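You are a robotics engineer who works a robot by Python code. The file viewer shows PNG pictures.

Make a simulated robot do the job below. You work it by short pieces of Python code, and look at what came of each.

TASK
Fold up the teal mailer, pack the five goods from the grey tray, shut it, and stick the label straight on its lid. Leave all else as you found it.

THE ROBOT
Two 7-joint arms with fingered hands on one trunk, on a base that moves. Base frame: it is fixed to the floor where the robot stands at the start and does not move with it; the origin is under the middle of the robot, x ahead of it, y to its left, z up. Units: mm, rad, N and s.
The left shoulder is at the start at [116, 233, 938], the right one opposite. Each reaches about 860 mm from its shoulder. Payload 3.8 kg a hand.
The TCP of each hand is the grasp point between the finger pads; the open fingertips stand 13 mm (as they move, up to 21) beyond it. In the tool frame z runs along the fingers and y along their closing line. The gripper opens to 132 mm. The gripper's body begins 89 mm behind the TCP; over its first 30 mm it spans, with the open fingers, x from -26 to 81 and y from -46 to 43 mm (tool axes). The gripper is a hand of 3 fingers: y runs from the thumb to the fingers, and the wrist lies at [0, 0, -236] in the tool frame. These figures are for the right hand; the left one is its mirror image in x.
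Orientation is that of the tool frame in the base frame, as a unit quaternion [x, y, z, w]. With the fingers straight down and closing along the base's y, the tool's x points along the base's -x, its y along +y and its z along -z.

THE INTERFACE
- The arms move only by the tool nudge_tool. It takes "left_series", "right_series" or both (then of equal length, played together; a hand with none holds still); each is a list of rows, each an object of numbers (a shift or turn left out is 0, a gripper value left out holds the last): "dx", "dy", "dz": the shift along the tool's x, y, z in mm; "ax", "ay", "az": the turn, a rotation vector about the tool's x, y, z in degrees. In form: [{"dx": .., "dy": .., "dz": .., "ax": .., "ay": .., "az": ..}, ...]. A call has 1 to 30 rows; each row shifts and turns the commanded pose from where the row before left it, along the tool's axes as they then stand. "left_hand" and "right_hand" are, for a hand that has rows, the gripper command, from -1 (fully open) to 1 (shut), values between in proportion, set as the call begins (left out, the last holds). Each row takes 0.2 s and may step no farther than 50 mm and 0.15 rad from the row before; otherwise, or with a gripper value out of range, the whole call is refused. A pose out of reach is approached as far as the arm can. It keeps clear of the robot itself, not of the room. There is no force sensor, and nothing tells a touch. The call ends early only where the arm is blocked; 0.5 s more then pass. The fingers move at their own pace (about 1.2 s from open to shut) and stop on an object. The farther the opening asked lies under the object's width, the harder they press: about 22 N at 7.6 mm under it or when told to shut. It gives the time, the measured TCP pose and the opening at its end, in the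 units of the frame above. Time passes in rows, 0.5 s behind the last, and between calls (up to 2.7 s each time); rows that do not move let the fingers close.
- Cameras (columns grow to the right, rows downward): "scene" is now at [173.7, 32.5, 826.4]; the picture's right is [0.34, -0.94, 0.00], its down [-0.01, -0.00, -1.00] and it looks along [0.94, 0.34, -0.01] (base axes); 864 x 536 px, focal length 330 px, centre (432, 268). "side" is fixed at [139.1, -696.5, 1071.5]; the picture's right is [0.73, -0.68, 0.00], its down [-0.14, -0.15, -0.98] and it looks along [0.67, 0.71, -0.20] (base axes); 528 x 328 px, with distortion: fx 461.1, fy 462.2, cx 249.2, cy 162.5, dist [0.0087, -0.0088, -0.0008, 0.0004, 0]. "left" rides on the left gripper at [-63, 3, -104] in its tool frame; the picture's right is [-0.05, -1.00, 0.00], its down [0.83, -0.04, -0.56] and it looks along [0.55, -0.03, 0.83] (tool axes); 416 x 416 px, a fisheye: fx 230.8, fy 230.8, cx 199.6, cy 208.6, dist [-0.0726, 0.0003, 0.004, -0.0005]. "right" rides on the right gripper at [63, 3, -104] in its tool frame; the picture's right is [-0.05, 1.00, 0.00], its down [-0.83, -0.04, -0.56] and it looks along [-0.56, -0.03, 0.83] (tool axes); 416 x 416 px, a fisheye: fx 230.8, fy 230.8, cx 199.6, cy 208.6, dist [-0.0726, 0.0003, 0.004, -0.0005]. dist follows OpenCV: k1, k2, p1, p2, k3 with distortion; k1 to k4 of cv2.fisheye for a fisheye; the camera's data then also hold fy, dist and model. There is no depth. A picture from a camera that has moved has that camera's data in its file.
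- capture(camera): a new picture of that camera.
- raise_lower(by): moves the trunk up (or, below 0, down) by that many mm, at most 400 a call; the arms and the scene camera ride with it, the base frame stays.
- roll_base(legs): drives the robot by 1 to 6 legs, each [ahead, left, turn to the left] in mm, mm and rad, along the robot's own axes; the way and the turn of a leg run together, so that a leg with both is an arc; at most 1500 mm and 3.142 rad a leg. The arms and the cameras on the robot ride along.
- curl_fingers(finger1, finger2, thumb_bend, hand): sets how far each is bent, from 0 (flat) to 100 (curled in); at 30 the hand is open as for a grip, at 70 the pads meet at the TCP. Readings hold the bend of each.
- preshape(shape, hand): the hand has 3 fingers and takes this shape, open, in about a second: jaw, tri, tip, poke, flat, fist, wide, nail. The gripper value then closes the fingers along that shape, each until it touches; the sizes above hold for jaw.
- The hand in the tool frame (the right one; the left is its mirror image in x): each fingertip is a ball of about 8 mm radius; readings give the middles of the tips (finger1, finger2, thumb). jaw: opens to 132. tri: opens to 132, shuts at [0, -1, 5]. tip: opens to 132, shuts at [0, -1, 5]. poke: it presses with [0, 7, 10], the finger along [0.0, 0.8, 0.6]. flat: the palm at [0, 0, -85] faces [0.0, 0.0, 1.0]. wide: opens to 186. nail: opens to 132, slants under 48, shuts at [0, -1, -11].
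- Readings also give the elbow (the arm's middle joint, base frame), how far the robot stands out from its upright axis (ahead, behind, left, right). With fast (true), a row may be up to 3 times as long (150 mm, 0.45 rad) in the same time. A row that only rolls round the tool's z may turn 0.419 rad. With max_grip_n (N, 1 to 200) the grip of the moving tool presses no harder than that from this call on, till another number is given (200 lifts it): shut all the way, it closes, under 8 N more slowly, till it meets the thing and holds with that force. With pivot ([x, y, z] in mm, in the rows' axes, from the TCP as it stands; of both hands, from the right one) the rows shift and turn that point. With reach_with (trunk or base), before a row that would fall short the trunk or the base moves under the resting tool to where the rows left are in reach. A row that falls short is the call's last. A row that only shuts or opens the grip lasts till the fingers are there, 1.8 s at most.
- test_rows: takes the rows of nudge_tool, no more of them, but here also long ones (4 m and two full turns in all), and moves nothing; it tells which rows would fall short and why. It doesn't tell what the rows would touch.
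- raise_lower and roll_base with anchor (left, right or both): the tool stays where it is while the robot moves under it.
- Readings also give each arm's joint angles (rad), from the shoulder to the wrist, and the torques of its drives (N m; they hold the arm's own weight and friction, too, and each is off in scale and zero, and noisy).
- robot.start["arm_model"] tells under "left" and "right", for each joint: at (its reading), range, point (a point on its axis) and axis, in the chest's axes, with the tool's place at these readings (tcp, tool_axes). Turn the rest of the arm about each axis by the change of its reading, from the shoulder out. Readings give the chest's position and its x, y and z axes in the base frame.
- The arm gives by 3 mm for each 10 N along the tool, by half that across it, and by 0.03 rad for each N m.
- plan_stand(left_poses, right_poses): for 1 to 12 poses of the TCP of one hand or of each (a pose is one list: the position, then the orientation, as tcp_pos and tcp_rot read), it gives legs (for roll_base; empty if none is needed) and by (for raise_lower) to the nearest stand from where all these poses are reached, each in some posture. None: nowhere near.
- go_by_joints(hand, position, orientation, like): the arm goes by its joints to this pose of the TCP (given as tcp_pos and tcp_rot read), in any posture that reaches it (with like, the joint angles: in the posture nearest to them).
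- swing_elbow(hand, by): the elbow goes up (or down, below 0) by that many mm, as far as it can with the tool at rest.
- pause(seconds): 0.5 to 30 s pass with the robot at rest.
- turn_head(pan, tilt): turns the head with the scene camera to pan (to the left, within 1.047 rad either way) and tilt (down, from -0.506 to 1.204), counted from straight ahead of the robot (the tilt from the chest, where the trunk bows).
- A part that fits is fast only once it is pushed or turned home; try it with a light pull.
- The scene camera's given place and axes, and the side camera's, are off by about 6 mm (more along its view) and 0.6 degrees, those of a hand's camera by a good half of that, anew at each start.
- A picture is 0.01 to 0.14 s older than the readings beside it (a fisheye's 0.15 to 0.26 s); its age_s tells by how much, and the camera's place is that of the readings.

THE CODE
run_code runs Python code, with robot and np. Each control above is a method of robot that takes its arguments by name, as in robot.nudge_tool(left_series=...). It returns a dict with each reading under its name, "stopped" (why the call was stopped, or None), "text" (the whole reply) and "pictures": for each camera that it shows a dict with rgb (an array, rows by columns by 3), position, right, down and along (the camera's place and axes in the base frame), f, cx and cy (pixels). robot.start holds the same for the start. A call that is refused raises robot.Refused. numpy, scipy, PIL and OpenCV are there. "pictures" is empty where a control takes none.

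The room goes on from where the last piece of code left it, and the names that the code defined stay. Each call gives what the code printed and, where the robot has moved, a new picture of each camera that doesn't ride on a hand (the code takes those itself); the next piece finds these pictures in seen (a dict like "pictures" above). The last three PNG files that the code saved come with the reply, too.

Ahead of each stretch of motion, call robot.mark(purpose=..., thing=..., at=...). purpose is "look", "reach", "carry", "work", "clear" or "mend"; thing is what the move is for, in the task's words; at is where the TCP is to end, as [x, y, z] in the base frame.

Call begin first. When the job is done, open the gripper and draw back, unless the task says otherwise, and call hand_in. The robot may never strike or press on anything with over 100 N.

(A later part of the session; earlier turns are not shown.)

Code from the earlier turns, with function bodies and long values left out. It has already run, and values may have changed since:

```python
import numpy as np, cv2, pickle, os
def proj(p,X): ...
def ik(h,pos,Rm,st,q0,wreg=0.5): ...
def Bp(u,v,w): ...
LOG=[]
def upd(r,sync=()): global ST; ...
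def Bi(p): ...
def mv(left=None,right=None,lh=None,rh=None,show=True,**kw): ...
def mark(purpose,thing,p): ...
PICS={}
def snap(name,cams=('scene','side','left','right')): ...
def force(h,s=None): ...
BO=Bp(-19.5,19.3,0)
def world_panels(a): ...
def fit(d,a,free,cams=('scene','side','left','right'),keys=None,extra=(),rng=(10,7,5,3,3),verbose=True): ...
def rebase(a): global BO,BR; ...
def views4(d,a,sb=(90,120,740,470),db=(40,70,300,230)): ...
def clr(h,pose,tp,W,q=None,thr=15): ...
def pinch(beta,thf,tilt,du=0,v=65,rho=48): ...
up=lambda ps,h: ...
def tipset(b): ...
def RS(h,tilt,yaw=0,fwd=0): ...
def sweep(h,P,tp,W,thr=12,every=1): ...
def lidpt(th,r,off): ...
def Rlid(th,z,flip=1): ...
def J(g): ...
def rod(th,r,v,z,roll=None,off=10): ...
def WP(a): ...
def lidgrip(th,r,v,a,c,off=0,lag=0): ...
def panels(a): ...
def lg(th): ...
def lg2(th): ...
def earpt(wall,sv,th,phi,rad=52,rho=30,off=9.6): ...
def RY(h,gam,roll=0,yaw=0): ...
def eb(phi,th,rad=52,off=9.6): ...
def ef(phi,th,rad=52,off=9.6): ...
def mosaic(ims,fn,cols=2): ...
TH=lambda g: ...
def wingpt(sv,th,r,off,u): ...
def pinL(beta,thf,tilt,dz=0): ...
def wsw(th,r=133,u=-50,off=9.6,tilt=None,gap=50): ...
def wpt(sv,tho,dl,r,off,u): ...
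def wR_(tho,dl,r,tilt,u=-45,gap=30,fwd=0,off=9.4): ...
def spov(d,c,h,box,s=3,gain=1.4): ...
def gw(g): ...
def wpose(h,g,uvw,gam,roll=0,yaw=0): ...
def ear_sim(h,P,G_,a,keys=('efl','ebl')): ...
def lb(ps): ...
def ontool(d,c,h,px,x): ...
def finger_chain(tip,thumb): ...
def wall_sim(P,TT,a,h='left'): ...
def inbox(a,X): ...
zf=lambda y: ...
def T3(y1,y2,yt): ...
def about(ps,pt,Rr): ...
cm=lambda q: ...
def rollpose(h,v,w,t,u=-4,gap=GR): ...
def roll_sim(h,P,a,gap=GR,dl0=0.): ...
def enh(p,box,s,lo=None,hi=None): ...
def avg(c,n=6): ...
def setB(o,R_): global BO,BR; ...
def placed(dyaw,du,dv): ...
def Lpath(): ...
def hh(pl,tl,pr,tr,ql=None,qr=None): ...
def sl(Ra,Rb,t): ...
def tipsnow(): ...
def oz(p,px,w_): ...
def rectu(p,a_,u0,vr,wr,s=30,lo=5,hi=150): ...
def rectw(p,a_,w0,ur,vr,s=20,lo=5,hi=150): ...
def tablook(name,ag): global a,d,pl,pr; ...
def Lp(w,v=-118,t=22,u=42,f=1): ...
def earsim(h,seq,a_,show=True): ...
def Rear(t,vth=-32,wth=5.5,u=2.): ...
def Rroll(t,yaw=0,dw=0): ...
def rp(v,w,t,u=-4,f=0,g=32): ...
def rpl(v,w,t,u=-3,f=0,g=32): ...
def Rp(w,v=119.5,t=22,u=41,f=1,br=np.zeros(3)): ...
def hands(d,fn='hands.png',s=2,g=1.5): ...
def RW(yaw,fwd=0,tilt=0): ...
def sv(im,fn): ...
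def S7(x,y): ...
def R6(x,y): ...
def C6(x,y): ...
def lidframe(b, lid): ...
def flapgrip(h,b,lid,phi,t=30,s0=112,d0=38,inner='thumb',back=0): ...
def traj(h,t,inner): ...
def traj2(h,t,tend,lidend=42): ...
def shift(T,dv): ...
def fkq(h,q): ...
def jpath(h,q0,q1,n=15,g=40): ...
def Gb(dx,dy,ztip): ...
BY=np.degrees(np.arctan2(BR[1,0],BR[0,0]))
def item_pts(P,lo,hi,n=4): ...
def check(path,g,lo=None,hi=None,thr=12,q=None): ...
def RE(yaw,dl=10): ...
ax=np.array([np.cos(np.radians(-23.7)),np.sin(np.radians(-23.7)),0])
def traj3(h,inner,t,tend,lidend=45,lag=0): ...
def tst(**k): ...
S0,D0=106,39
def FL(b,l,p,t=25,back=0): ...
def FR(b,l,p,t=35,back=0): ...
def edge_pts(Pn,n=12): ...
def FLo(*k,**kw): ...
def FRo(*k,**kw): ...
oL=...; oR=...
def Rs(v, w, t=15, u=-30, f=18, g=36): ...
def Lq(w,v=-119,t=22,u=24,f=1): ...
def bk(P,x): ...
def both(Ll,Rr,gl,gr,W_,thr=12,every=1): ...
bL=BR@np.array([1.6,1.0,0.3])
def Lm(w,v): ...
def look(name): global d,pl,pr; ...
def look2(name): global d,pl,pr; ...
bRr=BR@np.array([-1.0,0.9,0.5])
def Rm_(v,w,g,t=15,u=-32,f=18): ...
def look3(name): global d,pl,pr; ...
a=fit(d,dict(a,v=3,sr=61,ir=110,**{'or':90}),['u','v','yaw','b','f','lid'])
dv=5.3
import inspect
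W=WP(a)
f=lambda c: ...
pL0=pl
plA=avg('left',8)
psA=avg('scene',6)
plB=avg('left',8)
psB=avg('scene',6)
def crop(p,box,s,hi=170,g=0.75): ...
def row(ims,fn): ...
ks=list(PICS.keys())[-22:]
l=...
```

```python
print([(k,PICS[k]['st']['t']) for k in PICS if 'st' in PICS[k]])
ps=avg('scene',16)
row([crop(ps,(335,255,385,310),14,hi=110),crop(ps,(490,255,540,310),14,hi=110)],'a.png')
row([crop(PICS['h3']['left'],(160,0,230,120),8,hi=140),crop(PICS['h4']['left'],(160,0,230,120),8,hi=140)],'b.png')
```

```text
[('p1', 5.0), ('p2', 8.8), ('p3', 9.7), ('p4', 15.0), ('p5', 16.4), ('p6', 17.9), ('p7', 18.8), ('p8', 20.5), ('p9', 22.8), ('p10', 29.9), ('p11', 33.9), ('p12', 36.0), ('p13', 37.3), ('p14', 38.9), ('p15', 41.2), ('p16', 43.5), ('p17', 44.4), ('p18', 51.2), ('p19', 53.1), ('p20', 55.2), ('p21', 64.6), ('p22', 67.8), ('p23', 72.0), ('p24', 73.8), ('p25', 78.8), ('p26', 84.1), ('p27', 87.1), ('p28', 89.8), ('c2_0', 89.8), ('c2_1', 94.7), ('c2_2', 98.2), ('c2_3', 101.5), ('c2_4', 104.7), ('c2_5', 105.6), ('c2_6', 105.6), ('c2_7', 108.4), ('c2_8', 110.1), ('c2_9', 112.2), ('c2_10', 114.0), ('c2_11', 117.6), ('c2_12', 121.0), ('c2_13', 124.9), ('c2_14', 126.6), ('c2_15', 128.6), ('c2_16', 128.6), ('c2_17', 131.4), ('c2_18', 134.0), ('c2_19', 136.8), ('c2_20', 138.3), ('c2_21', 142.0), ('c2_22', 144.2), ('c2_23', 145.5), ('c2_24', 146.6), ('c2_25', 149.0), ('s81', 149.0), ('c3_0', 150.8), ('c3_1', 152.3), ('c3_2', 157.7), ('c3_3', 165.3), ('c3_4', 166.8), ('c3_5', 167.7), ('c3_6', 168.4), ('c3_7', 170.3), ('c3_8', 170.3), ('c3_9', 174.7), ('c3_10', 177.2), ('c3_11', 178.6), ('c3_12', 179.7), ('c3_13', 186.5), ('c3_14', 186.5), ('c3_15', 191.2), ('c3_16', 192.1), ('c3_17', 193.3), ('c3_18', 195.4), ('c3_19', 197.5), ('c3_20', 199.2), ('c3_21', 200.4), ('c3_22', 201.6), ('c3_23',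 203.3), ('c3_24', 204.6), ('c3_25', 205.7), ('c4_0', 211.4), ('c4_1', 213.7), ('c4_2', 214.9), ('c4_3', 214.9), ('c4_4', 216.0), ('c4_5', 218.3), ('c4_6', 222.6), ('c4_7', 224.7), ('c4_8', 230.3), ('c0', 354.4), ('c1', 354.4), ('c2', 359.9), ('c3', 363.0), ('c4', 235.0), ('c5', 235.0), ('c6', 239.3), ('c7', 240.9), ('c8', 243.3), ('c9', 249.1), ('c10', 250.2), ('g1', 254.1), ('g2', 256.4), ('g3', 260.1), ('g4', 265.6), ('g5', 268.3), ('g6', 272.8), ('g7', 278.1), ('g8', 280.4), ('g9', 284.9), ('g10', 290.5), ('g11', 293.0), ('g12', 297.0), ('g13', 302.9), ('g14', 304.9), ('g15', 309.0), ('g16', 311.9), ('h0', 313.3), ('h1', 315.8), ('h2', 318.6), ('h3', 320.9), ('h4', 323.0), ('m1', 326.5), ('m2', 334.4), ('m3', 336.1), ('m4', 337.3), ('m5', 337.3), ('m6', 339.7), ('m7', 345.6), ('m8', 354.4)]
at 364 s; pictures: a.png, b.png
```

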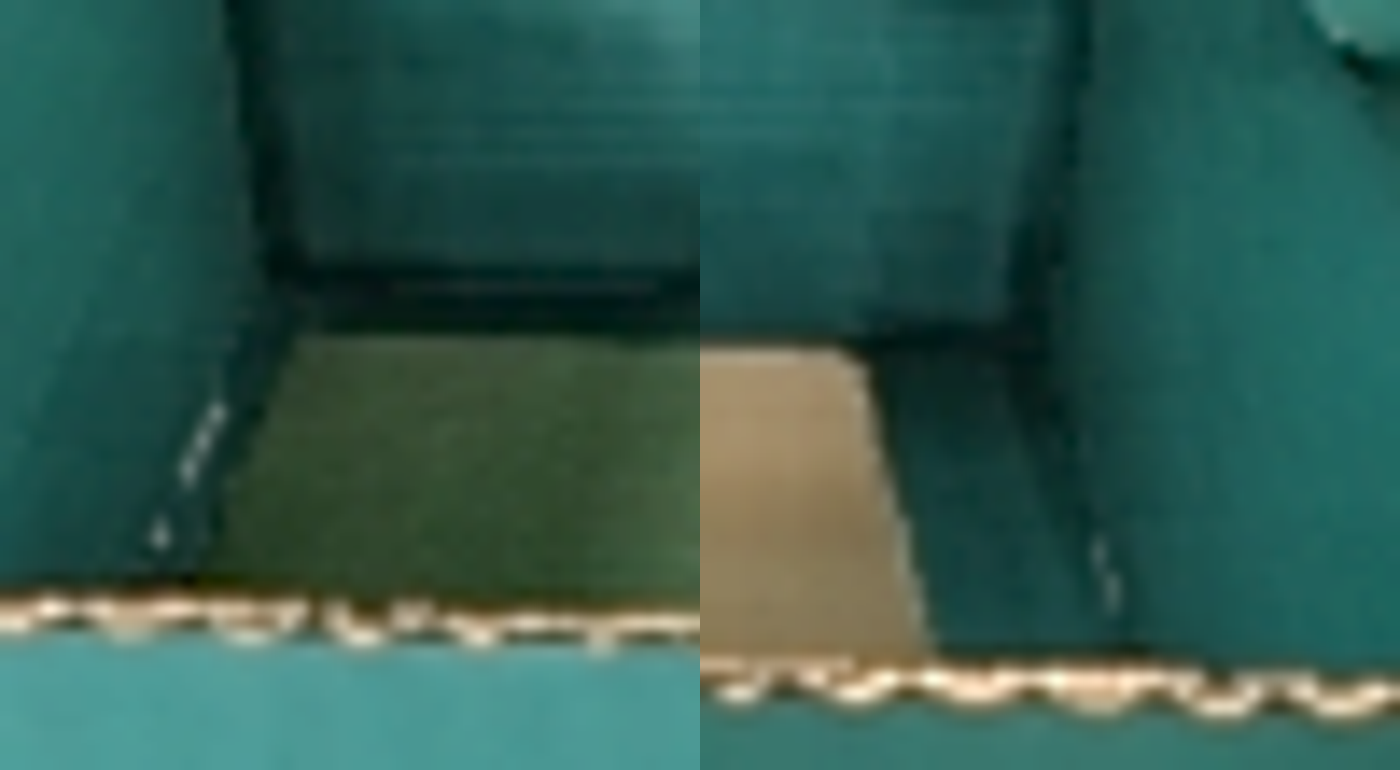

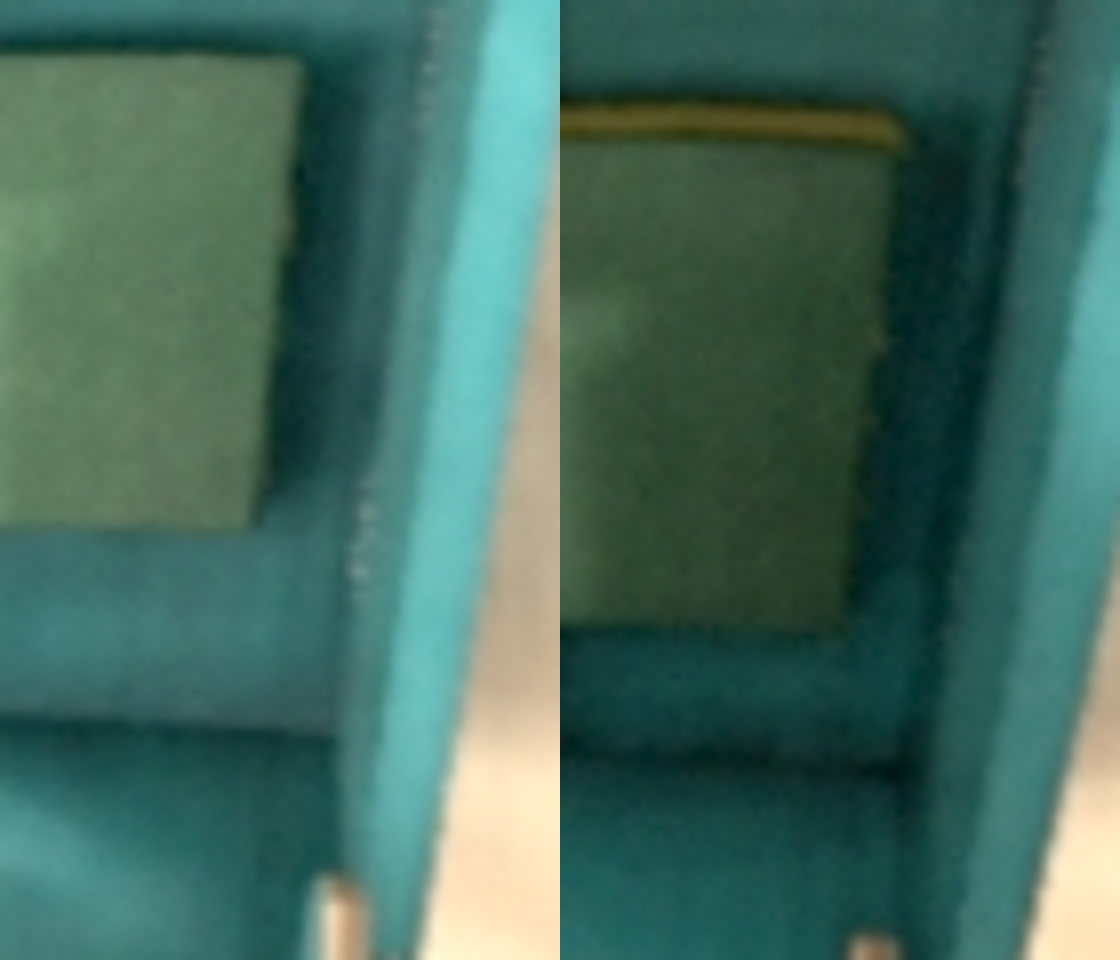

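```python
from scipy.ndimage import map_coordinates
def Ba(a_,u,v,w):
    c,s_=np.cos(np.radians(a_['yaw'])),np.sin(np.radians(a_['yaw']))
    return Bp(a_['u']+c*u-s_*v,a_['v']+s_*u+c*v,w)
def prof(p,us,vs,w,a_=None):
    a_=a_ or a
    X=np.array([[Ba(a_,u,v,w) for v in vs] for u in us]).reshape(-1,3)
    px=np.array(proj(p,X));g=p['rgb'].astype(float)
    return np.stack([map_coordinates(g[...,c],[px[:,1],px[:,0]],order=3) for c in range(3)],-1).reshape(len(us),len(vs),3).mean(0)
import matplotlib
matplotlib.use('Agg');import matplotlib.pyplot as plt
vs=np.arange(-130,-104,0.1);us=np.arange(-62,-25,0.5)
fig,ax=plt.subplots(2,1,figsize=(12,9))
for k,(nm,ps_) in enumerate((('scene',(psA,psB)),('left',(plA,plB)))):
    for lab,p in zip('AB',ps_):
        P=prof(p,us,vs,76.5);ax[k].plot(vs,P[:,1],label=lab+'g');ax[k].plot(vs,P[:,0],'--',label=lab+'r')
        g=np.gradient(P[:,1]);gr=np.gradient(P[:,0])
        vo=vs[gr.argmin()];m=vs>vo+3;vi=vs[m][g[m].argmin()]
        print(nm,lab,round(vo,2),round(vi,2),round(vi-vo,2),Bi(p['position']).round(0))
    ax[k].legend();ax[k].grid()
plt.savefig('a.png')
```

```text
Traceback (most recent call last):
  File "code262", line 10, in <module>
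    import matplotlib
ModuleNotFoundError: No module named 'matplotlib'
at 364 s; pictures: none, as the robot has not moved
```

```python
vs=np.arange(-130,-104,0.1);us=np.arange(-62,-25,0.5)
def edges(p,us=us,w=76.5):
    P=prof(p,us,vs,w);g=np.gradient(P[:,1]);gr=np.gradient(P[:,0])
    def cen(g_,m):
        i=np.where(m)[0][g_[m].argmin()];sl_=slice(max(i-12,0),i+13);w_=np.clip(-g_[sl_]+0.4*g_[i],0,None);return (vs[sl_]*w_).sum()/w_.sum()
    vo=cen(gr,vs<-112);vi=cen(g,vs>vo+3)
    return round(vo,2),round(vi,2),round(vi-vo,2),P
for nm,ps_ in (('scene',(psA,psB)),('left',(pL0,plA,plB))):
    for p in ps_:
        e=edges(p);print(nm,e[:3],Bi(p['position']).round(0));print('   ',e[3][::8,1].round(0).astype(int).tolist())
for k in ('m1','m2','m3','m4','m6','m7','m8','h3','g16'):
    for c in ('scene','left'):
        try: print(k,c,edges(PICS[k][c],np.arange(-70,-55,0.5))[:3],Bi(PICS[k][c]['position']).round(0))
        except Exception as e: print(k,c,e)
```

```text
scene (np.float64(-119.46), np.float64(-112.73), np.float64(6.73)) [-314.   -3.  252.]
    [99, 99, 99, 99, 99, 98, 98, 98, 98, 97, 97, 100, 104, 85, 61, 59, 64, 66, 66, 64, 64, 58, 40, 31, 33, 34, 35, 35, 35, 36, 36, 35, 35]
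scene (np.float64(-119.44), np.float64(-112.48), np.float64(6.96)) [-314.   -3.  252.]
    [99, 99, 99, 99, 99, 98, 98, 98, 98, 98, 97, 100, 106, 87, 61, 60, 66, 68, 68, 66, 65, 62, 45, 32, 32, 34, 35, 35, 35, 35, 35, 35, 35]
left (np.float64(-120.25), np.float64(-113.08), np.float64(7.17)) [-46. -66. 180.]
    [136, 136, 136, 136, 136, 135, 134, 134, 134, 133, 134, 135, 119, 98, 102, 106, 109, 108, 105, 103, 100, 80, 54, 51, 52, 51, 51, 51, 51, 50, 51, 50, 48]
left (np.float64(-120.12), np.float64(-112.94), np.float64(7.18)) [-46. -66. 180.]
    [97, 97, 98, 99, 99, 99, 100, 100, 101, 101, 102, 103, 99, 89, 92, 96, 99, 100, 98, 96, 93, 79, 54, 48, 48, 48, 47, 47, 46, 45, 45, 44, 43]
left (np.float64(-119.7), np.float64(-112.28), np.float64(7.41)) [-47. -61. 180.]
    [95, 96, 97, 97, 97, 98, 99, 99, 100, 100, 100, 101, 101, 92, 88, 93, 97, 99, 99, 97, 96, 92, 74, 51, 47, 47, 47, 47, 47, 47, 46, 45, 45]
m1 scene (np.float64(-126.4), np.float64(-122.21), np.float64(4.2)) [-312.   -3.  251.]
m1 left (np.float64(-121.3), np.float64(-118.64), np.float64(2.66)) [ 13. 224. 259.]
m2 scene (np.float64(-125.35), np.float64(-121.62), np.float64(3.73)) [-312.   -3.  251.]
m2 left (np.float64(-111.56), np.float64(-104.67), np.float64(6.89)) [-43. -72. 195.]
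m3 scene (np.float64(-125.02), np.float64(-119.08), np.float64(5.93)) [-313.   -2.  251.]
m3 left (np.float64(-118.25), np.float64(-104.65), np.float64(13.61)) [-44. -68. 181.]
m4 scene (np.float64(-123.41), np.float64(-117.2), np.float64(6.21)) [-314.   -3.  251.]
m4 left (np.float64(-128.41), np.float64(-104.28), np.float64(24.13)) [-46. -64. 178.]
m6 scene (np.float64(-123.65), np.float64(-117.46), np.float64(6.19)) [-314.   -2.  251.]
m6 left (np.float64(-126.2), np.float64(-105.42), np.float64(20.78)) [-45. -62. 182.]
m7 scene (np.float64(-119.99), np.float64(-114.5), np.float64(5.49)) [-313.   -2.  251.]
m7 left (np.float64(-124.43), np.float64(-117.21), np.float64(7.22)) [-46. -73. 188.]
m8 scene (np.float64(-120.3), np.float64(-113.55), np.float64(6.75)) [-313.   -2.  251.]
m8 left (np.float64(-128.23), np.float64(-121.14), np.float64(7.09)) [-46. -66. 180.]
h3 scene (np.float64(-123.17), np.float64(-117.29), np.float64(5.88)) [-312.   -2.  250.]
h3 left (np.float64(-113.74), np.float64(-104.82), np.float64(8.92)) [-43.  94. 264.]
g16 scene (np.float64(-120.54), np.float64(-114.67), np.float64(5.87)) [-236.   19.  251.]
g16 left (np.float64(-111.94), np.float64(-107.9), np.float64(4.04)) [ 83. 359. 279.]
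at 364 s; pictures: none, as the robot has not moved
```

```python
def edges2(p,sg,us=np.arange(-62,-25,0.5),w=76.5,a_=None):
    vs_=np.arange(-131,-104,0.1)
    P=prof(p,us,-sg*vs_,w,a_);g=np.gradient(P[:,1]);gr=np.gradient(P[:,0])
    def cen(g_,m):
        i=np.where(m)[0][g_[m].argmin()];sl_=slice(max(i-12,0),i+13);w_=np.clip(-g_[sl_]+0.4*g_[i],0,None);return (vs_[sl_]*w_).sum()/w_.sum()
    vo=cen(gr,vs_<-112);vi=cen(g,vs_>vo+3)
    return float(round(vo,2)),float(round(vi,2)),float(round(vi-vo,2)),P
for nm,p in (('A',psA),('B',psB),('h3',PICS['h3']['scene']),('h4',PICS['h4']['scene']),('m8',PICS['m8']['scene']),('c2',PICS['c2']['scene'])):
    e=edges2(p,1,np.arange(-65,40,0.5));print(nm,'left',e[:3],e[3][::8,1].round(0).astype(int).tolist())
row([crop(psB,(285,215,365,320),8,hi=130),crop(psB,(500,215,580,320),8,hi=130)],'a.png')
```

```text
A left (-120.63, -114.08, 6.55) [88, 88, 88, 88, 88, 88, 88, 88, 88, 88, 89, 93, 90, 72, 56, 56, 60, 61, 60, 59, 55, 46, 35, 31, 31, 32, 32, 33, 33, 33, 32, 32, 32, 31]
B left (-120.58, -114.07, 6.51) [88, 88, 88, 88, 88, 88, 88, 88, 88, 88, 89, 93, 91, 72, 55, 53, 58, 59, 59, 58, 54, 45, 35, 30, 31, 32, 32, 32, 32, 32, 32, 32, 31, 31]
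h3 left (-118.01, -111.05, 6.95) [86, 87, 87, 87, 87, 87, 87, 86, 87, 87, 87, 87, 87, 88, 91, 91, 79, 64, 61, 66, 69, 69, 68, 66, 62, 54, 47, 44, 45, 46, 46, 46, 46, 46]
h4 left (-117.34, -110.8, 6.54) [91, 91, 91, 91, 91, 91, 90, 91, 91, 91, 91, 91, 91, 91, 93, 96, 93, 69, 44, 40, 45, 46, 46, 45, 42, 36, 29, 25, 26, 27, 27, 27, 27, 27]
m8 left (-120.02, -113.36, 6.66) [94, 94, 94, 94, 94, 94, 94, 94, 94, 94, 94, 96, 100, 94, 74, 62, 65, 70, 71, 70, 69, 64, 55, 45, 41, 42, 43, 43, 44, 44, 44, 44, 44, 43]
c2 left (-120.69, -114.07, 6.62) [87, 87, 87, 87, 87, 87, 87, 87, 87, 87, 88, 92, 89, 72, 58, 60, 64, 65, 64, 63, 60, 52, 42, 38, 38, 39, 40, 40, 40, 41, 41, 40, 40, 39]
at 364 s; pictures: a.png
```

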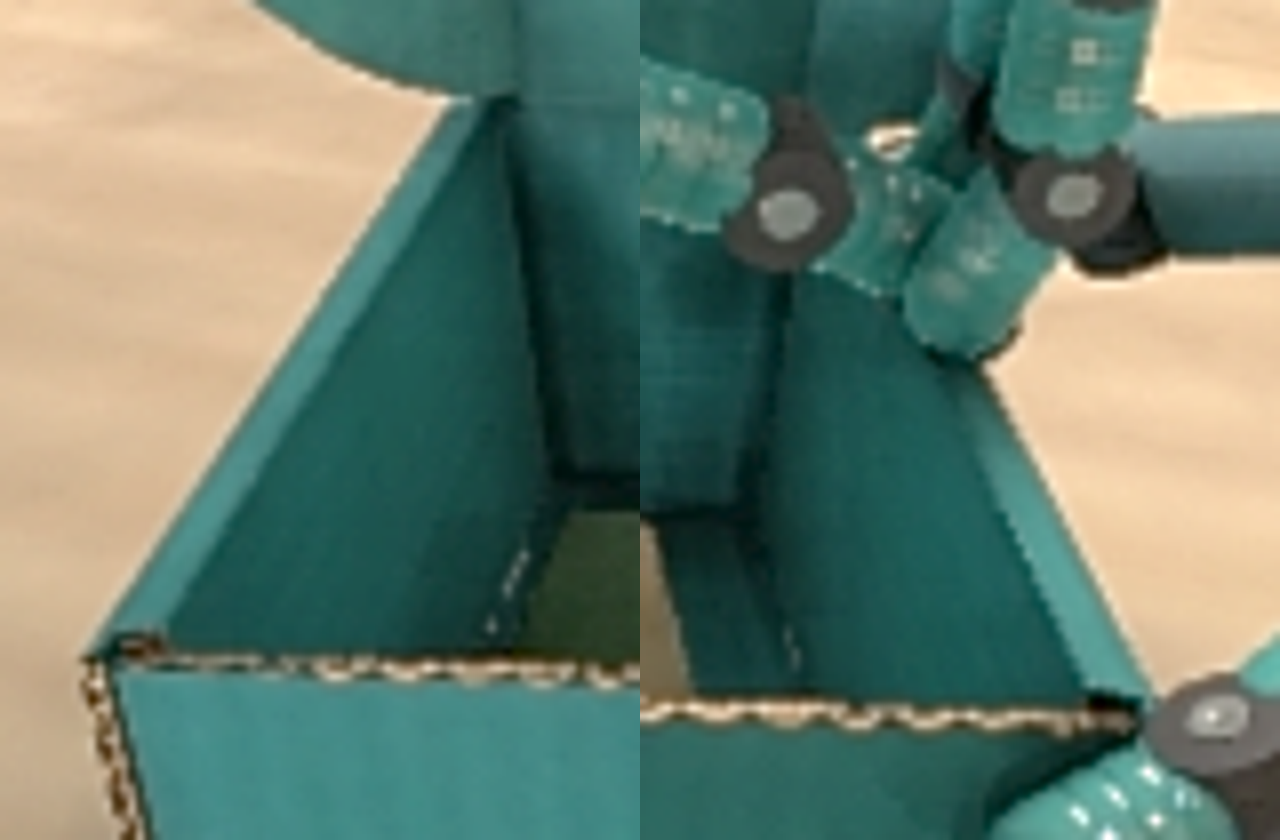

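```python
mark('mend','teal mailer: press the right wall top down',Lm(62,-105.0+dv)[0])
r=mv(left=[Lm(64.5,-106.8+dv),Lm(62,-105.0+dv)])
psC=avg('scene',10);plC=avg('left',8)
print(edges2(psC,-1)[:3],edges2(plC,-1)[:3],edges2(psB,-1)[:3],edges2(plB,-1)[:3])
row([crop(plB,(170,0,290,270),4),crop(plC,(170,0,290,270),4)],'a.png')
```

```text
t 365.0 stopped: None chest [166.3, 142.9, 1178.9]
left box [  18.9 -104.    84.6] err [ 0.5 -5.8 19.7] fkerr [ 0.5 -5.5 21.1] rot [-2.5 -0.3 -0.4] F [-1.4 -7.  36.6] gap 0.0 wide [71.0, 71.0, 74.0]
   tips [[6.5, -111.4, 81.6], [30.7, -112.5, 81.6], [18.6, -105.2, 85.1]] tool [[-12.4, 5.4, 5.9], [11.8, 6.0, 6.8], [-0.3, 1.3, 0.1]] q [1.286, 0.347, -0.876, 1.182, -1.834, 1.302, 2.532]
right box [  -0.3 -107.5   48.3] err [0.2 0.5 1.3] fkerr [1.3 1.5 2.2] rot [ 0.2  0.3 -0. ] F [ 0.4 -2.6  0. ] gap 160.8 wide [21.0, 20.0, 11.0]
   tips [[-84.1, -115.2, 39.5], [-84.5, -104.4, 61.0], [84.9, -110.5, 49.8]] tool [[11.8, 83.7, -2.3], [-12.3, 84.2, -3.2], [-0.3, -85.2, -3.5]] q [0.85, 0.62, -0.557, 1.136, 1.909, -1.274, -3.005]
(-116.97, -109.88, 7.1) (-116.31, -108.97, 7.34) (-119.44, -112.48, 6.96) (-119.7, -112.28, 7.41)
at 365 s; pictures: scene, side, a.png
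```

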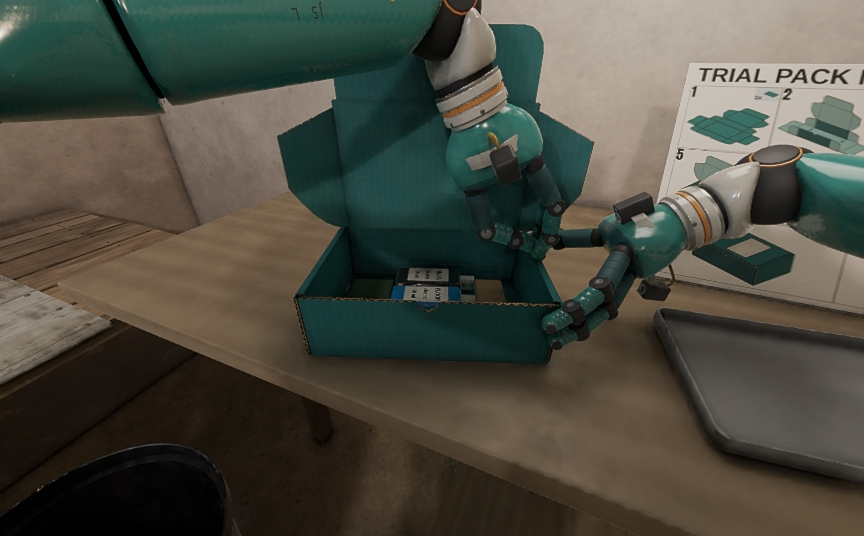

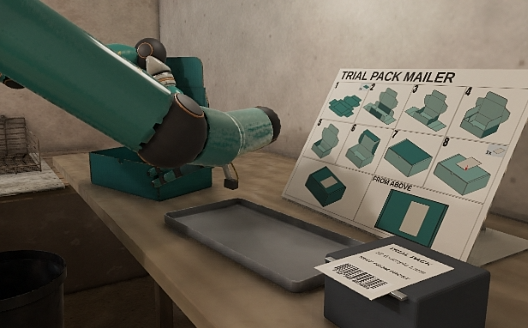

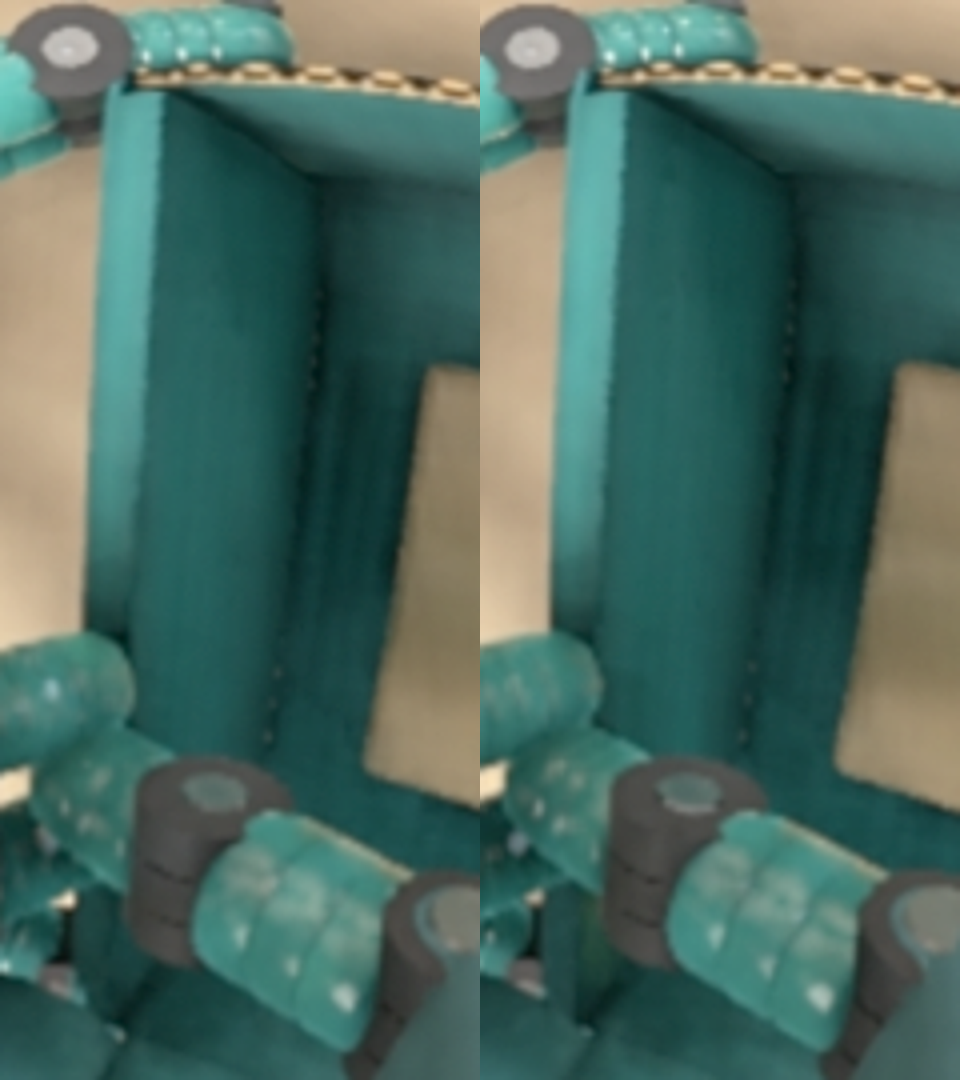

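```python
mark('clear','teal mailer: right wall top',Lm(102,-106+dv)[0])
r=mv(left=[Lm(68,-106.5+dv),Lm(76,-111+dv),Lm(84,-113+dv),Lm(94,-111+dv),Lm(102,-106+dv)])
psD=avg('scene',10);plD=avg('left',8)
print(edges2(psD,-1)[:3],edges2(plD,-1)[:3],edges2(psD,1)[:3])
row([crop(plC,(170,0,290,270),4),crop(plD,(150,0,290,270),4)],'a.png')
```

```text
t 366.4 stopped: None chest [167.3, 141.5, 1177.7]
left box [ 18.5 -99.9 106.5] err [ 0.1 -0.7  1.6] fkerr [-0.9 -0.3  0.6] rot [-0.2 -0.3 -0.2] F [ 0.8 -0.6 -0.9] gap 0.0 wide [72.0, 72.0, 72.0]
   tips [[6.1, -105.3, 102.2], [29.8, -104.9, 103.9], [18.1, -99.2, 105.3]] tool [[-12.5, 3.2, 6.0], [11.3, 3.3, 4.7], [-0.4, -1.1, 0.8]] q [1.326, 0.367, -0.874, 1.218, -1.831, 1.361, 2.581]
right box [   2.6 -106.4   49.9] err [3.1 1.6 2.9] fkerr [1.  0.2 2.1] rot [0.1 0.2 0.3] F [-1.1 -1.5 -3.7] gap 158.2 wide [21.0, 19.0, 11.0]
   tips [[-81.3, -113.8, 40.1], [-83.1, -103.0, 61.7], [87.9, -108.9, 51.6]] tool [[12.2, 83.9, -1.2], [-12.0, 85.8, -2.2], [-0.3, -85.2, -3.5]] q [0.855, 0.623, -0.557, 1.141, 1.908, -1.278, -3.002]
(-116.26, -109.72, 6.54) (-115.17, -108.1, 7.06) (-123.99, -117.49, 6.5)
at 371 s; pictures: scene, side, a.png
```

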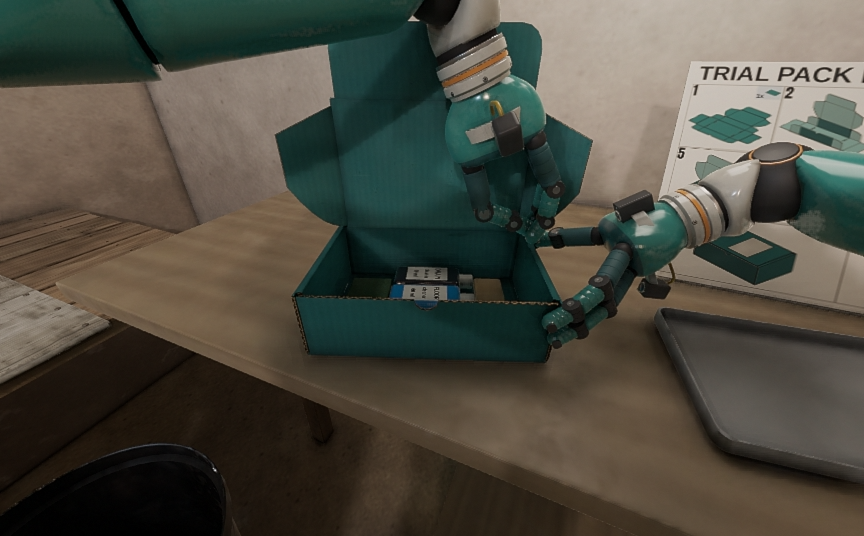

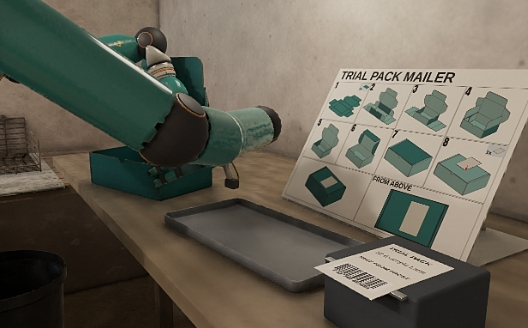

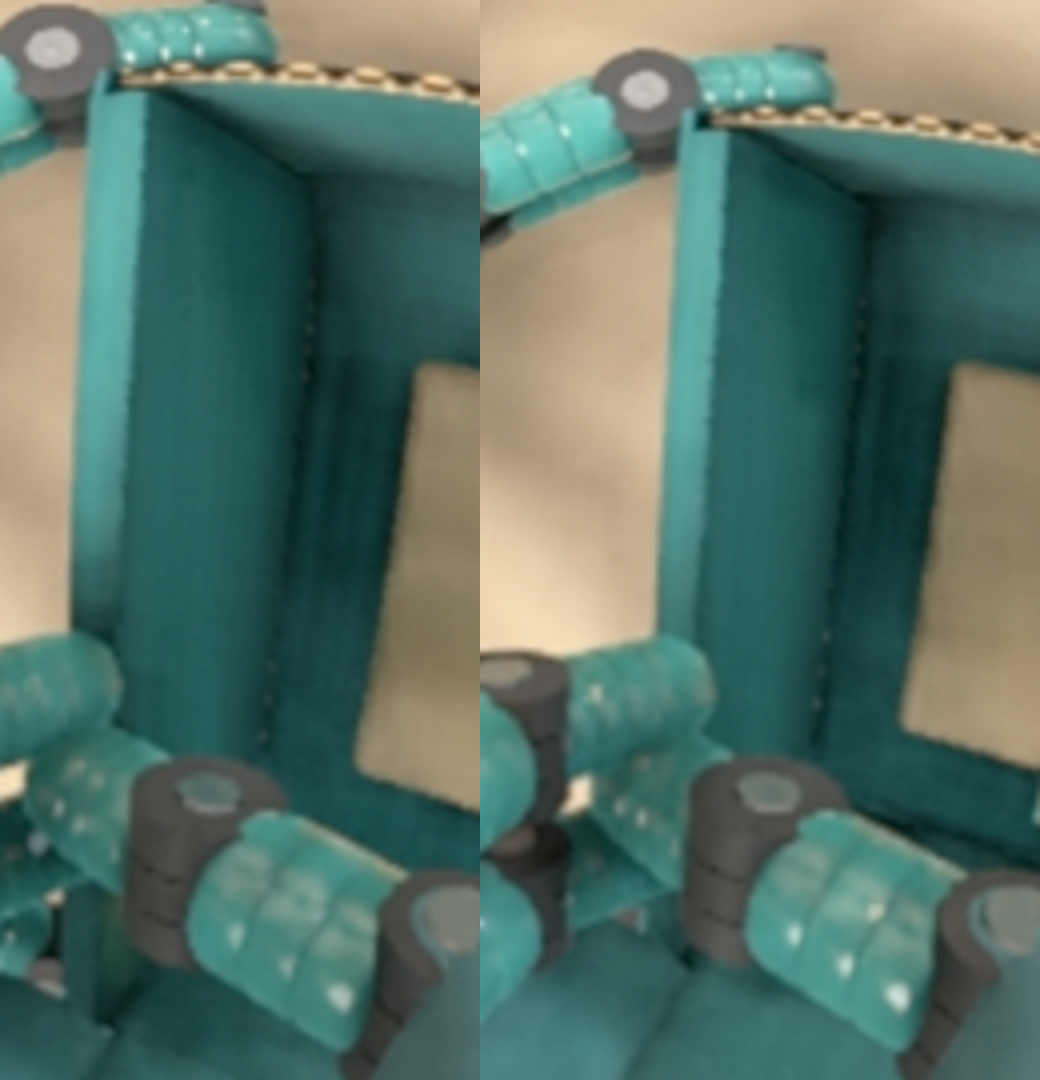

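```python
for l in LOG[-32:]:
    if l['t']>311: print(l['t'],l['left_joint angles'],l['right_joint angles'])
d=snap('k0')
a2=fit(d,dict(a,b=89,f=89.5,ir=90.5,il=90.5,sr=73,sl=73,v=a['v']+3),['u','v','yaw','b','f','lid','dl','dr'],cams=('scene','side','left'))
print(a2)
views4(d,a2)
print(oL,oR,bL,bRr)
```

```text
311.9 [1.082, 1.093, -0.501, 1.428, -1.262, 1.662, 0.637] [1.258, 1.056, -0.862, 1.773, 1.763, -1.501, 0.935]
313.3 [1.084, 1.094, -0.499, 1.428, -1.262, 1.663, 0.637] [1.26, 1.056, -0.862, 1.777, 1.759, -1.501, 0.937]
315.8 [1.398, 0.738, -0.754, 0.909, -1.513, 1.667, 0.496] [1.463, 0.618, -0.829, 0.705, 1.798, -1.592, 0.34]
316.9 [1.396, 0.74, -0.754, 0.911, -1.513, 1.667, 0.497] [1.478, 0.606, -0.829, 0.663, 1.796, -1.602, 0.321]
318.6 [1.267, 0.897, -0.744, 1.398, -1.627, 1.494, 1.271] [1.318, 0.88, -0.878, 1.372, 1.651, -1.25, 1.178]
320.9 [1.363, 0.744, -0.867, 1.656, -2.075, 1.742, 2.765] [1.489, 0.721, -1.096, 1.714, 0.986, -1.559, 2.878]
321.5 [1.363, 0.744, -0.867, 1.656, -2.077, 1.742, 2.766] [1.489, 0.721, -1.096, 1.714, 0.986, -1.56, 2.878]
323.0 [1.22, 0.841, -0.922, 2.068, -2.323, 1.695, 2.964] [1.14, 0.696, -1.023, 2.14, 0.319, -1.695, 3.009]
326.5 [1.237, 0.895, -0.71, 1.482, -1.7, 1.503, 1.45] [1.168, 0.754, -0.578, 1.473, 1.354, -1.431, 1.374]
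329.0 [1.274, 0.948, -0.677, 1.504, -1.639, 1.569, 1.459] [1.169, 0.848, -0.532, 1.585, 1.426, -1.515, 1.229]
334.4 [1.356, 0.321, -0.899, 1.143, -1.824, 1.333, 2.567] [1.018, 0.805, -0.949, 1.868, 1.004, -1.278, -0.51]
336.1 [1.33, 0.321, -0.904, 1.143, -1.829, 1.307, 2.553] [1.014, 0.803, -0.951, 1.864, 1.004, -1.276, -0.511]
337.3 [1.314, 0.333, -0.901, 1.157, -1.826, 1.297, 2.545] [1.014, 0.803, -0.951, 1.864, 1.004, -1.276, -0.511]
339.7 [1.319, 0.339, -0.901, 1.162, -1.82, 1.304, 2.552] [1.014, 0.803, -0.951, 1.866, 1.004, -1.276, -0.511]
344.0 [1.349, 0.321, -0.909, 1.152, -1.827, 1.323, 2.576] [1.014, 0.805, -0.951, 1.861, 1.002, -1.272, -0.515]
345.6 [1.347, 0.319, -0.909, 1.148, -1.826, 1.321, 2.574] [0.995, 0.813, -0.953, 1.852, 0.997, -1.248, -0.534]
354.4 [1.312, 0.326, -0.885, 1.168, -1.848, 1.321, 2.559] [0.99, 0.81, -0.956, 1.838, 0.993, -1.239, -0.543]
359.0 [1.309, 0.326, -0.887, 1.164, -1.848, 1.319, 2.557] [0.853, 0.709, -0.525, 1.154, 1.965, -1.339, -3.009]
359.9 [1.309, 0.326, -0.887, 1.164, -1.848, 1.319, 2.557] [0.852, 0.709, -0.525, 1.154, 1.965, -1.339, -3.009]
361.3 [1.309, 0.326, -0.887, 1.164, -1.848, 1.319, 2.557] [0.85, 0.621, -0.557, 1.14, 1.909, -1.272, -3.002]
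363.0 [1.309, 0.326, -0.887, 1.164, -1.848, 1.319, 2.555] [0.848, 0.625, -0.555, 1.141, 1.909, -1.274, -3.004]
364.2 [1.297, 0.337, -0.88, 1.171, -1.84, 1.307, 2.539] [0.85, 0.623, -0.557, 1.138, 1.909, -1.274, -3.004]
365.0 [1.286, 0.347, -0.876, 1.182, -1.834, 1.302, 2.532] [0.85, 0.62, -0.557, 1.136, 1.909, -1.274, -3.005]
366.4 [1.326, 0.367, -0.874, 1.218, -1.831, 1.361, 2.581] [0.855, 0.623, -0.557, 1.141, 1.908, -1.278, -3.002]
fit {'u': (0.9, 0.5), 'v': (6.8, 0.3), 'yaw': (-0.3, 0.1), 'b': (86.4, 0.9), 'f': (93.0, 0.4), 'lid': (6.4, 1.2), 'dl': (40.3, 1.5), 'dr': (40.5, 1.4)} {'scene': 127, 'side': 56, 'left': 27} med 0.39
{'f': 92.95415605052659, 'u': 0.8509797744143859, 'yaw': -0.25264606481671176, 'v': 6.771262347589734, 'efl': 90, 'efr': 90.0, 'b': 86.44107523809448, 'lid': 6.423791297038545, 'ebr': 90.0, 'or': 90, 'sr': 73, 'roll': 0, 'z': 0.0, 'ir': 90.5, 'ebl': 90, 'ol': 90, 'pitch': 0, 'sl': 73, 'il': 90.5, 'dl': 40.26253085239051, 'dr': 40.54076256341405}
[-1.57 -1.74 -0.5 ] [-0.3  -0.04  1.5 ] [1.44 1.22 0.3 ] [-1.12  0.74  0.5 ]
at 373 s; pictures: a.png, b.png, c.png
```

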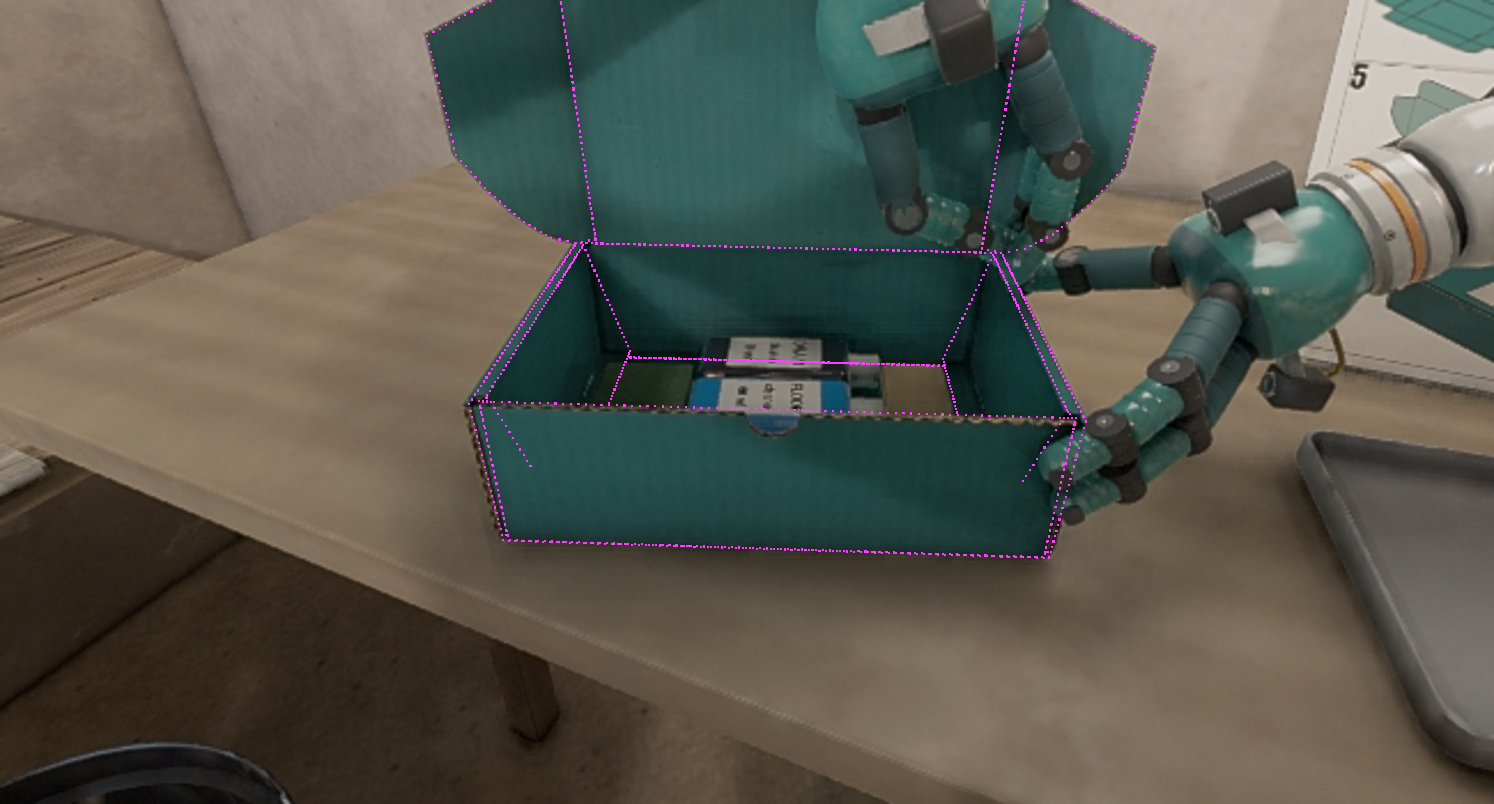

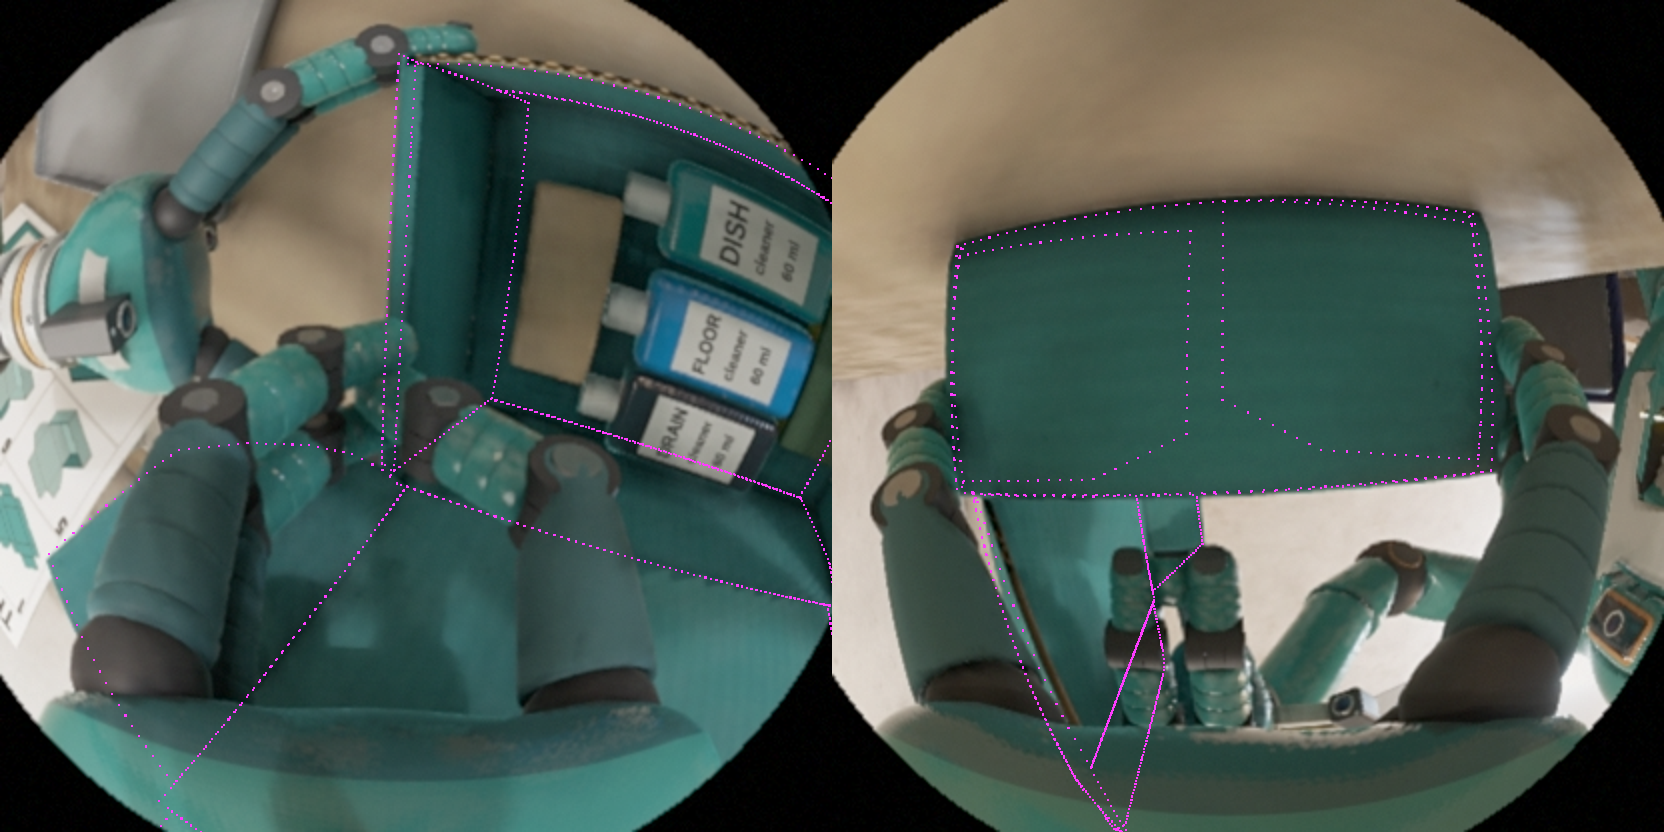

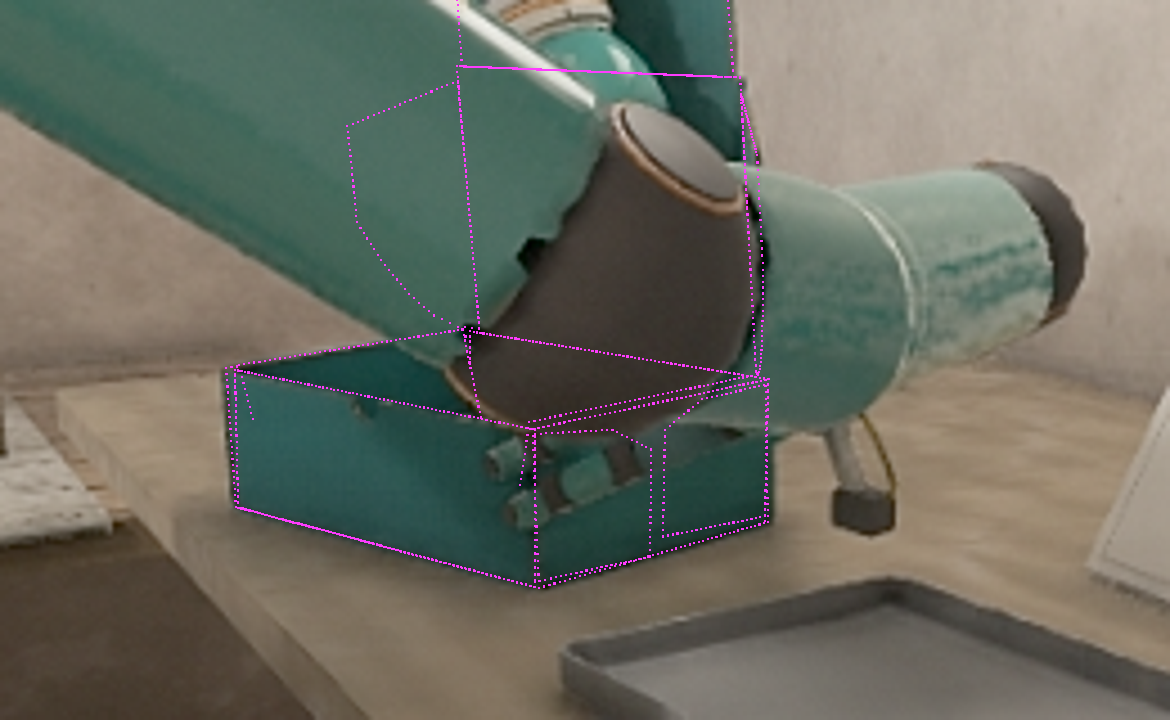

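```python
a=dict(a2,ir=107,il=107,b=84,f=85.5,lid=3.6,dl=41,dr=41)
a=rebase(dict(a,z=0.));W=WP(a);print(BO,BY,{k:round(v,1) for k,v in a.items()})
def FR2(b,l,p,t=30,back=0): return flapgrip('right',b,l,p,t,S0,D0,'fingers',back)
qr0=np.array([1.2,0.9,-0.6,1.5,1.4,-1.4,-1.8])
for t in (25,35,45):
    q=qr0.copy();print('t',t)
    for (b_,l_,p_) in ((84,3.6,41),(84,2,70),(84,1,96),(90,15,94),(90,30,94),(90,45,94),(90,52,94)):
        P=FR2(b_,l_,p_,t);q,e=ik('right',*P,ST,q,0.5)
        W2=WP(dict(a,b=b_,lid=l_,dl=p_,dr=p_));c=f(clr('right',P,J(2),W2,q,14));c.pop('dr',None)
        print('  ',b_,l_,p_,Bi(P[0]).round(0),q,round(e,1),c)
    print('   tuck',[(ph,f(clr('right',FR2(90,45,94,t),J(2),{'tuck':WP(dict(a,b=90,lid=45,tuck=ph))['tuck']},None,99)).get('tuck')) for ph in (0,30,45,55,65,75)])
print('thumb inner',[(ph,f(clr('right',FR(90,45,94,35),J(2),{'tuck':WP(dict(a,b=90,lid=45,tuck=ph))['tuck']},None,99)).get('tuck')) for ph in (0,30,45,55,65,75)])
```

```text
BO [687.15 221.62 800.2 ] yaw 8.22
[687.15 221.62 800.2 ] 7.868404568201923 {'f': 85.5, 'u': 0.0, 'yaw': 0.0, 'v': 0.0, 'efl': 90, 'efr': 90.0, 'b': 84, 'lid': 3.6, 'ebr': 90.0, 'or': 90, 'sr': 73, 'roll': 0, 'z': 0.0, 'ir': 107, 'ebl': 90, 'ol': 90, 'pitch': 0, 'sl': 73, 'il': 107, 'dl': 41, 'dr': 41}
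t 25
   84 3.6 41 [  62. -140.  185.] [ 1.29  0.75 -0.73  1.45  1.32 -1.49 -1.64] 0.0 {}
   84 2 70 [  53. -123.  186.] [ 1.31  0.68 -0.76  1.57  1.1  -1.6  -0.98] 0.0 {}
   84 1 96 [  53. -105.  187.] [ 1.38  0.54 -0.81  1.51  0.94 -1.77 -0.5 ] 0.0 {}
   90 15 94 [   8. -106.  170.] [ 1.18  0.65 -0.89  2.    0.58 -1.72 -0.28] 0.0 {}
   90 30 94 [ -14. -106.  149.] [ 1.06  0.68 -1.05  2.17  0.18 -1.68 -0.14] 0.0 {}
   90 45 94 [ -30. -106.  123.] [ 0.94  0.67 -1.26  2.18 -0.29 -1.62 -0.  ] 0.0 {}
   90 52 94 [ -35. -106.  110.] [ 0.9   0.66 -1.35  2.13 -0.51 -1.59  0.08] 0.0 {}
   tuck [(0, (30.2, 'f2.8')), (30, (23.0, 'f2.0')), (45, (6.6, 'f2.1')), (55, (-4.6, 'f2.1')), (65, (-9.9, 'f2.2')), (75, (-11.1, 'f2.3'))]
t 35
   84 3.6 41 [  61. -140.  184.] [ 1.16  0.8  -0.65  1.58  1.3  -1.33 -1.64] 0.0 {}
   84 2 70 [  53. -123.  186.] [ 1.18  0.71 -0.69  1.75  0.94 -1.52 -0.94] 0.0 {}
   84 1 96 [  52. -105.  186.] [ 1.28  0.53 -0.77  1.68  0.72 -1.77 -0.47] 0.0 {}
   90 15 94 [   8. -106.  169.] [ 1.08  0.62 -0.91  2.08  0.32 -1.71 -0.28] 0.0 {}
   90 30 94 [ -14. -106.  148.] [ 0.96  0.65 -1.1   2.19 -0.12 -1.65 -0.15] 0.0 {}
   90 45 94 [ -30. -106.  122.] [ 0.86  0.64 -1.3   2.12 -0.58 -1.58  0.03] 0.0 {}
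   90 52 94 [ -35. -106.  109.] [ 0.82  0.62 -1.38  2.03 -0.78 -1.56  0.13] 0.0 {}
   tuck [(0, (34.1, 'f2.9')), (30, (33.6, 'f2.4')), (45, (20.5, 'f2.1')), (55, (9.7, 'f2.1')), (65, (-0.8, 'f2.2')), (75, (-8.6, 'f2.2'))]
t 45
   84 3.6 41 [  61. -141.  184.] [ 1.02  0.83 -0.57  1.67  1.28 -1.17 -1.67] 0.0 {}
   84 2 70 [  52. -123.  185.] [ 1.03  0.69 -0.6   1.88  0.75 -1.44 -0.94] 0.0 {}
   84 1 96 [  52. -105.  186.] [ 1.15  0.48 -0.71  1.81  0.45 -1.78 -0.5 ] 0.0 {}
   90 15 94 [   8. -106.  169.] [ 0.94  0.57 -0.9   2.13  0.01 -1.67 -0.34] 0.0 {}
   90 30 94 [ -15. -106.  148.] [ 0.82  0.6  -1.1   2.15 -0.43 -1.56 -0.18] 0.0 {}
   90 45 94 [ -30. -106.  122.] [ 0.74  0.59 -1.28  2.02 -0.86 -1.49  0.06] 0.0 {}
   90 52 94 [ -35. -106.  108.] [ 0.72  0.57 -1.34  1.9  -1.05 -1.49  0.19] 0.0 {'f': (6.4, 'f1.3')}
   tuck [(0, (37.2, 'f2.12')), (30, (37.2, 'f2.12')), (45, (33.1, 'f2.4')), (55, (22.1, 'f2.2')), (65, (11.0, 'f2.2')), (75, (1.6, 'f2.3'))]
thumb inner [(0, (37.2, 'body10')), (30, (17.8, 'body10')), (45, (21.5, 'body10')), (55, (20.5, 'body0')), (65, (10.9, 'th.2')), (75, (1.6, 'th.2'))]
at 373 s; pictures: none, as the robot has not moved
```

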